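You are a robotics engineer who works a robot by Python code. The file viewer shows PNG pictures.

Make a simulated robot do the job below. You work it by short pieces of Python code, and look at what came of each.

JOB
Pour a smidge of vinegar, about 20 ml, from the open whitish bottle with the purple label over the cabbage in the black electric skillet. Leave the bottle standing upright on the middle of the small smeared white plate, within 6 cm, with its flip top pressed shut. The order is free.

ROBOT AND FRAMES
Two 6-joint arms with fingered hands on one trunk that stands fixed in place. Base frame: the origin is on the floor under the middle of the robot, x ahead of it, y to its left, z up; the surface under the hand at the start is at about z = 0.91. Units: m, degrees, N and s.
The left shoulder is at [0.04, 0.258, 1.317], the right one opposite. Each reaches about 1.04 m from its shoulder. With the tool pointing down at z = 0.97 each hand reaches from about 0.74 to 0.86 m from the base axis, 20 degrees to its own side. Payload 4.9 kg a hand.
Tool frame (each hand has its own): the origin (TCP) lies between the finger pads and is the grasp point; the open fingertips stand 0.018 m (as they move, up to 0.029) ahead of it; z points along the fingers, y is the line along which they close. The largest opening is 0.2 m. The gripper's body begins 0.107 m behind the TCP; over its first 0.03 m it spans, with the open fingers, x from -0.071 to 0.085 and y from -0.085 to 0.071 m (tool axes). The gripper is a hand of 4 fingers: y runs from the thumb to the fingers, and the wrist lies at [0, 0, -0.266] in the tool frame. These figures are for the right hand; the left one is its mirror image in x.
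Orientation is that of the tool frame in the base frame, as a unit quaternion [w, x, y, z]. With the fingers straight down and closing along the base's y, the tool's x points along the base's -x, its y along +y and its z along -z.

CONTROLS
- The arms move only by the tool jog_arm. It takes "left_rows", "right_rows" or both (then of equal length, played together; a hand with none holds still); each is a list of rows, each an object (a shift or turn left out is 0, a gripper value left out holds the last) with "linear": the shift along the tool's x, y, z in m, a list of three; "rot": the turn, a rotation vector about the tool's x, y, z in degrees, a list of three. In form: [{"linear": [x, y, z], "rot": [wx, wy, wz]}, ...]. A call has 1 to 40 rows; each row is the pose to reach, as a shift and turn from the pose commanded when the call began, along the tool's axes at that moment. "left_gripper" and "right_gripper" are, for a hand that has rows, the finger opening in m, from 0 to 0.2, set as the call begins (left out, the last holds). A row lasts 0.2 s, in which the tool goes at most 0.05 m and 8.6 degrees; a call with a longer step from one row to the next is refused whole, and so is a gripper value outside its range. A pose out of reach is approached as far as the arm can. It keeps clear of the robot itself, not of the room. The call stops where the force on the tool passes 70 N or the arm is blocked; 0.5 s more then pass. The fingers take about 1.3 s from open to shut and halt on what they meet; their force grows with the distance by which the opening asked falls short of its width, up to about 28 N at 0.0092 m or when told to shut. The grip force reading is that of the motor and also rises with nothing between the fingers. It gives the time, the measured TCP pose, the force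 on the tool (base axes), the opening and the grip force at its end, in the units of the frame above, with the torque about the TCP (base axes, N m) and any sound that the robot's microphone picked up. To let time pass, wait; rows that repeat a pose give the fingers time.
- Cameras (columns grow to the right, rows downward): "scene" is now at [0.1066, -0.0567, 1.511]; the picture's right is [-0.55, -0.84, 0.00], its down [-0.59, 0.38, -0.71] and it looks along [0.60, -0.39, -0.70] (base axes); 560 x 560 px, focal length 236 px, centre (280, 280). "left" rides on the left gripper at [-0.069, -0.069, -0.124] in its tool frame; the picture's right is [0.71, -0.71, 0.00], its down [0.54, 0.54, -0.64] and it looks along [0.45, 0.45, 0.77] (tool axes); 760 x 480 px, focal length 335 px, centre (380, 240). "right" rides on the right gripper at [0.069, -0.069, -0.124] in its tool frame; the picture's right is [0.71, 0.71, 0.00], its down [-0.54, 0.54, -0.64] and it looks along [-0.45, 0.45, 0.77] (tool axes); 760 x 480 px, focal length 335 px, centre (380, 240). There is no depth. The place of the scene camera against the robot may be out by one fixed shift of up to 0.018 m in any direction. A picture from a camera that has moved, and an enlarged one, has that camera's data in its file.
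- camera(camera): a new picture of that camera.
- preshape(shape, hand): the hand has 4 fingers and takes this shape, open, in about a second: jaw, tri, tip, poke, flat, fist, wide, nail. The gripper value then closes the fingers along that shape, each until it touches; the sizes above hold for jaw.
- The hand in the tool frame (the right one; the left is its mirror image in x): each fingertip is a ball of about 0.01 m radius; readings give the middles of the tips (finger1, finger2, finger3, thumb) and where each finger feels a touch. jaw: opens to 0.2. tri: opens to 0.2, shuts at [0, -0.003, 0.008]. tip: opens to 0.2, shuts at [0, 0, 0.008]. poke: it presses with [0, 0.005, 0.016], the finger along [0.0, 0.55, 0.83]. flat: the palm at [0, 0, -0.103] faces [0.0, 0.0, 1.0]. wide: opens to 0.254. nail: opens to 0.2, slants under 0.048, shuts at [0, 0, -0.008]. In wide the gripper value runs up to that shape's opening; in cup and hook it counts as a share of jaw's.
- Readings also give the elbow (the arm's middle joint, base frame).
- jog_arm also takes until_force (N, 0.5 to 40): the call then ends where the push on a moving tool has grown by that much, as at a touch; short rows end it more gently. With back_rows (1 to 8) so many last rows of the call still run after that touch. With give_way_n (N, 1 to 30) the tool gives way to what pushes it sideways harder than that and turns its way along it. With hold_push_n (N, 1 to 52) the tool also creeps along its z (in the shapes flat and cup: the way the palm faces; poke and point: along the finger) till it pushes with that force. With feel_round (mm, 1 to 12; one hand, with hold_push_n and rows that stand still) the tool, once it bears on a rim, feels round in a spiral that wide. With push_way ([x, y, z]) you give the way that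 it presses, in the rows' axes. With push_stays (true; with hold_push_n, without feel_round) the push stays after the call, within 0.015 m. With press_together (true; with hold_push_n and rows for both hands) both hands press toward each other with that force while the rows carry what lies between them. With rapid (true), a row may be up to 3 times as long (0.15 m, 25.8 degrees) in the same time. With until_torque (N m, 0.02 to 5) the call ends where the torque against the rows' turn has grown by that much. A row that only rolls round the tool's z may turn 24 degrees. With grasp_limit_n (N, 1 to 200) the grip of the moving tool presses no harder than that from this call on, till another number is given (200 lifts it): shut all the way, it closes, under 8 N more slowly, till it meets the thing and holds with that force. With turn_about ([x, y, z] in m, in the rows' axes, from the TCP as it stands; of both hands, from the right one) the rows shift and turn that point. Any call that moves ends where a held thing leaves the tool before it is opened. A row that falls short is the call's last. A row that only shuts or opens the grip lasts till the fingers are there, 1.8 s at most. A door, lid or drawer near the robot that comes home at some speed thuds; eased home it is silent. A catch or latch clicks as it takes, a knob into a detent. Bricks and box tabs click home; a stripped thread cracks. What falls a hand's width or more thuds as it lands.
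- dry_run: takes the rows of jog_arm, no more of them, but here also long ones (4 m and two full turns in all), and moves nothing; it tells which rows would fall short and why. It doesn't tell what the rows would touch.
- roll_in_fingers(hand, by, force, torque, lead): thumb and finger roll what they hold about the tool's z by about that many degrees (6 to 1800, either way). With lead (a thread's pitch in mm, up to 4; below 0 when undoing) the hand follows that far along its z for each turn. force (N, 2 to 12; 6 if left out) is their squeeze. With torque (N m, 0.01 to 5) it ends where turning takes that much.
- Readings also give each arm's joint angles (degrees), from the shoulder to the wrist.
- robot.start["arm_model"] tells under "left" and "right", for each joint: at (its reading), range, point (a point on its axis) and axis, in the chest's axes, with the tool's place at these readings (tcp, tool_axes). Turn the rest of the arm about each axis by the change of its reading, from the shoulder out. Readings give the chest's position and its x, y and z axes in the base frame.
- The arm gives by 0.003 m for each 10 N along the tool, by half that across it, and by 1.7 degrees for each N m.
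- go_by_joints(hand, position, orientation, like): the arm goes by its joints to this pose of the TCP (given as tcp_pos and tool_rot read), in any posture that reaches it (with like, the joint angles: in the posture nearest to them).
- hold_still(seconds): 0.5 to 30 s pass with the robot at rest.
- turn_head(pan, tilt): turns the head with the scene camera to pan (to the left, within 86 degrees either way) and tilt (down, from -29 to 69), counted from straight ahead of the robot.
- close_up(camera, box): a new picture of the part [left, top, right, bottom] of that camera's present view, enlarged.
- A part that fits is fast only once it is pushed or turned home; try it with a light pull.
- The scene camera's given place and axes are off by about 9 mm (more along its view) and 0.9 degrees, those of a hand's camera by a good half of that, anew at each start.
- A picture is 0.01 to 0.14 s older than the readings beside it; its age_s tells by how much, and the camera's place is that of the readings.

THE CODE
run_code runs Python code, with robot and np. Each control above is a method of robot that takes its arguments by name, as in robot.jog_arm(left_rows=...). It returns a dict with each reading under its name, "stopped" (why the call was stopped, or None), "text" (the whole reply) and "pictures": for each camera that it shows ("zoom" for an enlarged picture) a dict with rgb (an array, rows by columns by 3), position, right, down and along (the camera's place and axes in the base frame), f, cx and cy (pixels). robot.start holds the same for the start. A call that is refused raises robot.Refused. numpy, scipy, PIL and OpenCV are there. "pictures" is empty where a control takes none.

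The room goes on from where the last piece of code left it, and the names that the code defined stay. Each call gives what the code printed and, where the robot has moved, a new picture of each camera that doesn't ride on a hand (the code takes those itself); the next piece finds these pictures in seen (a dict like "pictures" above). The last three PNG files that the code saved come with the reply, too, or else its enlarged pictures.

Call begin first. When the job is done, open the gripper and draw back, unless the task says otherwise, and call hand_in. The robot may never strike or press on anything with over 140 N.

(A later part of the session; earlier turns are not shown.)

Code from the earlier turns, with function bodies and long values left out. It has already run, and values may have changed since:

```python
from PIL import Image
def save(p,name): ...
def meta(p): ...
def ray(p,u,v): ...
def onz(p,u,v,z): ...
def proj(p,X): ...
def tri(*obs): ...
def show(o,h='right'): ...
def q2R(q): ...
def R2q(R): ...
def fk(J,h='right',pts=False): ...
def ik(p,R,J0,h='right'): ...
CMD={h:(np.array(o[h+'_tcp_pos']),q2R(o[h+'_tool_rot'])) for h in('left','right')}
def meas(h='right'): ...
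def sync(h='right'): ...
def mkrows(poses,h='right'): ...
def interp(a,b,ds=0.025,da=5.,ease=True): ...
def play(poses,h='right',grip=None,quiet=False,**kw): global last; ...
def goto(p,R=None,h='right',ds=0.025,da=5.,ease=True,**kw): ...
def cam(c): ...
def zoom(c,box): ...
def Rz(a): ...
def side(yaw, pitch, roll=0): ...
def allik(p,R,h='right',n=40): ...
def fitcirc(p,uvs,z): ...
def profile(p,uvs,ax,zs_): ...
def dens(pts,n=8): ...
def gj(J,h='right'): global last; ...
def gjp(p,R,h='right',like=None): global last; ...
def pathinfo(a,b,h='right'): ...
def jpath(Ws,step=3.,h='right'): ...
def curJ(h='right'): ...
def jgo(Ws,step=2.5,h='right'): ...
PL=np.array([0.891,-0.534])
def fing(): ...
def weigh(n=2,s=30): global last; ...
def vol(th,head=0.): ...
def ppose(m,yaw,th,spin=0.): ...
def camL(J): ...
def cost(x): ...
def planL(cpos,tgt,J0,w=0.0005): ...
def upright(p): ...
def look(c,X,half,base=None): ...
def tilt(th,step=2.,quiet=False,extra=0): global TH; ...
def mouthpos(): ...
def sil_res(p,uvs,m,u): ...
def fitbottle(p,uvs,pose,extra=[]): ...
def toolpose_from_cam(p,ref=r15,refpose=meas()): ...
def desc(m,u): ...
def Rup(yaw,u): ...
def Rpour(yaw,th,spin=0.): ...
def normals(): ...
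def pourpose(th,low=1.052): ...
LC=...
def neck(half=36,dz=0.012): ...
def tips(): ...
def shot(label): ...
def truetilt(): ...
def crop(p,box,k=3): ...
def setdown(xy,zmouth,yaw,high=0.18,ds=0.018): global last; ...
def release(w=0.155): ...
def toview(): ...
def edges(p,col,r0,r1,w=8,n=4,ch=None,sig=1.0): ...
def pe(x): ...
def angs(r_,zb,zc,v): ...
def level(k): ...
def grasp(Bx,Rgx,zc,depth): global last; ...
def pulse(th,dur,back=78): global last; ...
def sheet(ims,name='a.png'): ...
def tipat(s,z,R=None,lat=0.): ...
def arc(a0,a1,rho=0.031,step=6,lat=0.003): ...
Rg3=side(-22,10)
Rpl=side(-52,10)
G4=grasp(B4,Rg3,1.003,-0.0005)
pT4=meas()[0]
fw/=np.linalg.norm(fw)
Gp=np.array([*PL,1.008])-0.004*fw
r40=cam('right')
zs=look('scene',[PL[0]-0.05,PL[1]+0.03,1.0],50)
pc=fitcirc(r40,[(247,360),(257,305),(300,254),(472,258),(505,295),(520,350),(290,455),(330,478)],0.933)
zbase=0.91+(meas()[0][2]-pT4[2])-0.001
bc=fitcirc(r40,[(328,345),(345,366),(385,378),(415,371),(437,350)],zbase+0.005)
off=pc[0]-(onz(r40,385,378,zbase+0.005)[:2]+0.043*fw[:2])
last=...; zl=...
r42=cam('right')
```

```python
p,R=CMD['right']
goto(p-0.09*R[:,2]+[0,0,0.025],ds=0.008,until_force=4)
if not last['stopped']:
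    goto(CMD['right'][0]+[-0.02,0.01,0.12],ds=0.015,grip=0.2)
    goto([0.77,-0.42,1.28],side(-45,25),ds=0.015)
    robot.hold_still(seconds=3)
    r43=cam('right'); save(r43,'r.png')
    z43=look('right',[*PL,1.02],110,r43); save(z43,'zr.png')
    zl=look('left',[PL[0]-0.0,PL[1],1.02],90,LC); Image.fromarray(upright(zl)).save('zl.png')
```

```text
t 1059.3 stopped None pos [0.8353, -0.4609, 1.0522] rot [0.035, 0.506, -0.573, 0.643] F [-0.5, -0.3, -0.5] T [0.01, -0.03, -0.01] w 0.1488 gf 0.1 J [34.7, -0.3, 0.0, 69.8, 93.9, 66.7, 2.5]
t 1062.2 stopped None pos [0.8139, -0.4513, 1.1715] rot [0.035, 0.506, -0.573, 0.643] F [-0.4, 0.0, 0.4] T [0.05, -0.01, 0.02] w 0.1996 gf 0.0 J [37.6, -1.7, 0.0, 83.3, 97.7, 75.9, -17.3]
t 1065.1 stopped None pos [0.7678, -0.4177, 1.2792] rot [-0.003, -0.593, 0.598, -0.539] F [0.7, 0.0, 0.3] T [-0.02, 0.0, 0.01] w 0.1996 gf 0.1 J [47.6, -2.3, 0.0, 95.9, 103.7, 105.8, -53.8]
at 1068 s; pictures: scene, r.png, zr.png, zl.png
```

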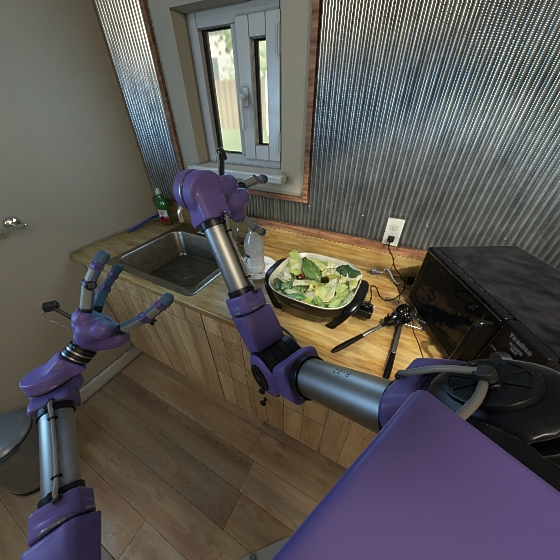

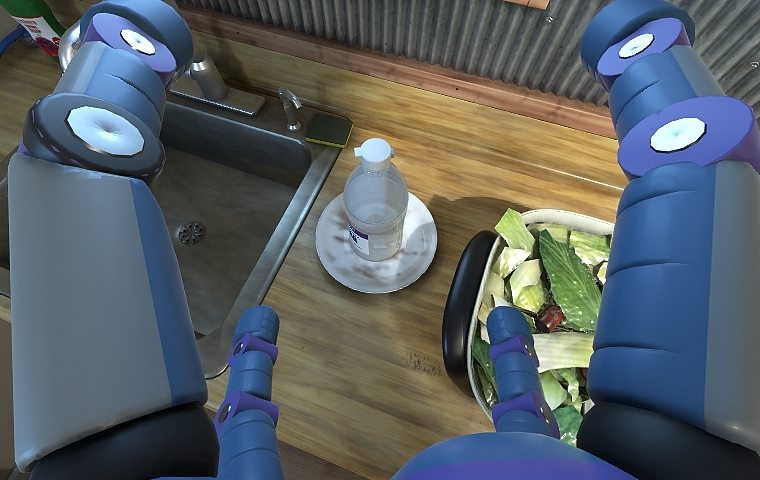

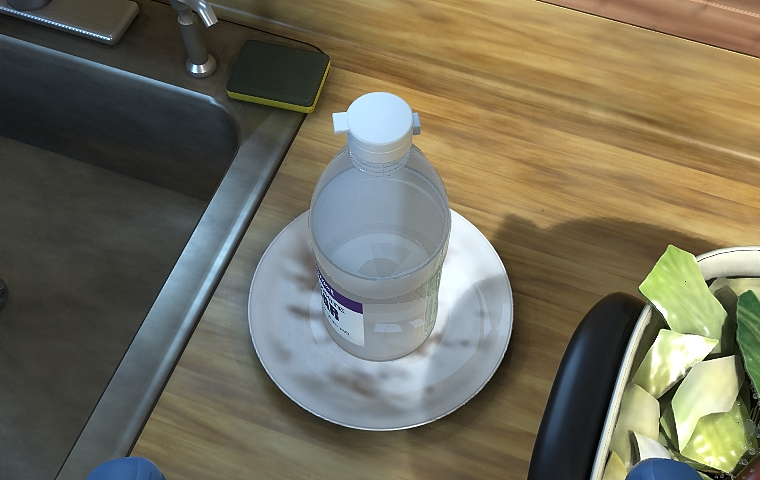

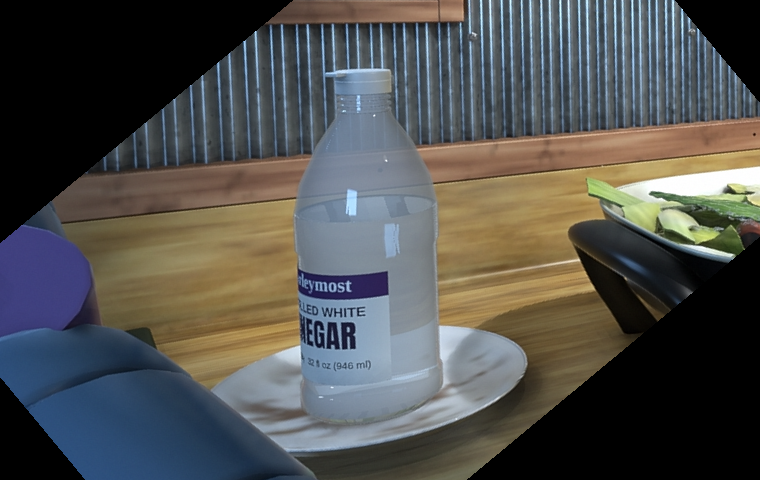

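```python
pc=fitcirc(z43,[(248,312),(265,252),(305,212),(455,212),(497,255),(514,312),(480,390),(385,430),(290,398)],0.933); bc=fitcirc(z43,[(326,325),(345,350),(380,361),(415,351),(434,328)],0.924)
print(pc,bc,np.linalg.norm(pc[0]-bc[0]), onz(z43,380,117,1.143))
zs=look('scene',[0.6,-0.6,0.97],75); save(zs,'zs.png')
zl=look('left',[PL[0]+0.015,PL[1],1.135],22,LC); Image.fromarray(upright(zl)).save('zl.png')
```

```text
(array([ 0.8922, -0.5335]), np.float64(0.0982), np.float64(0.0007)) (array([ 0.8916, -0.5329]), np.float64(0.043), np.float64(0.0001)) 0.0008485281374238421 [ 0.8879 -0.5305  1.143 ]
at 1068 s; pictures: zs.png, zl.png
```

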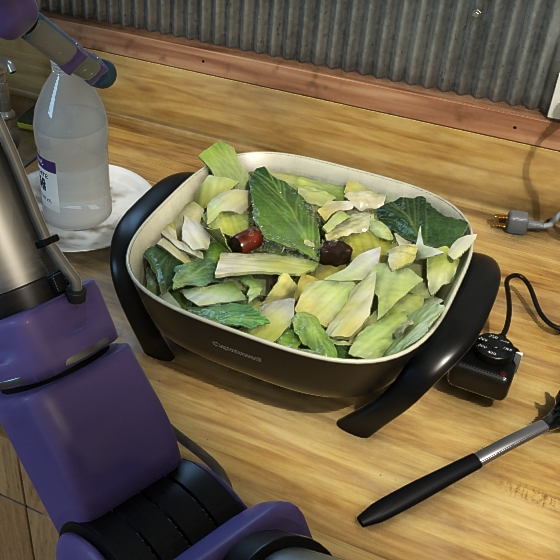

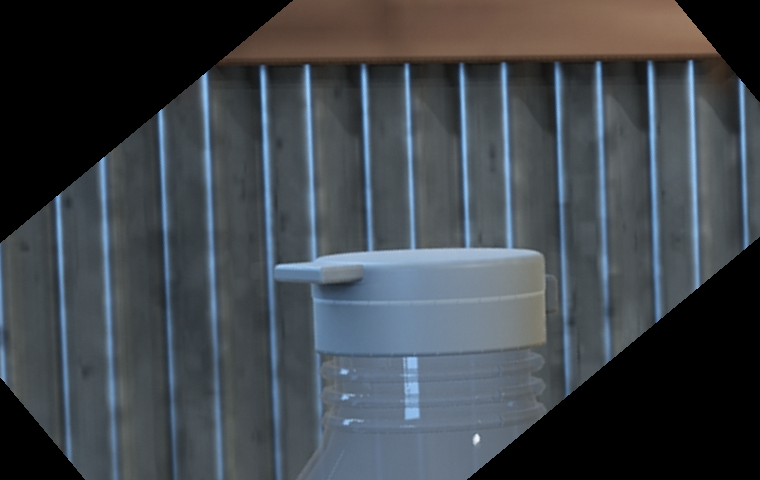

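Request:
hand_in()

```text
Handed in.
```

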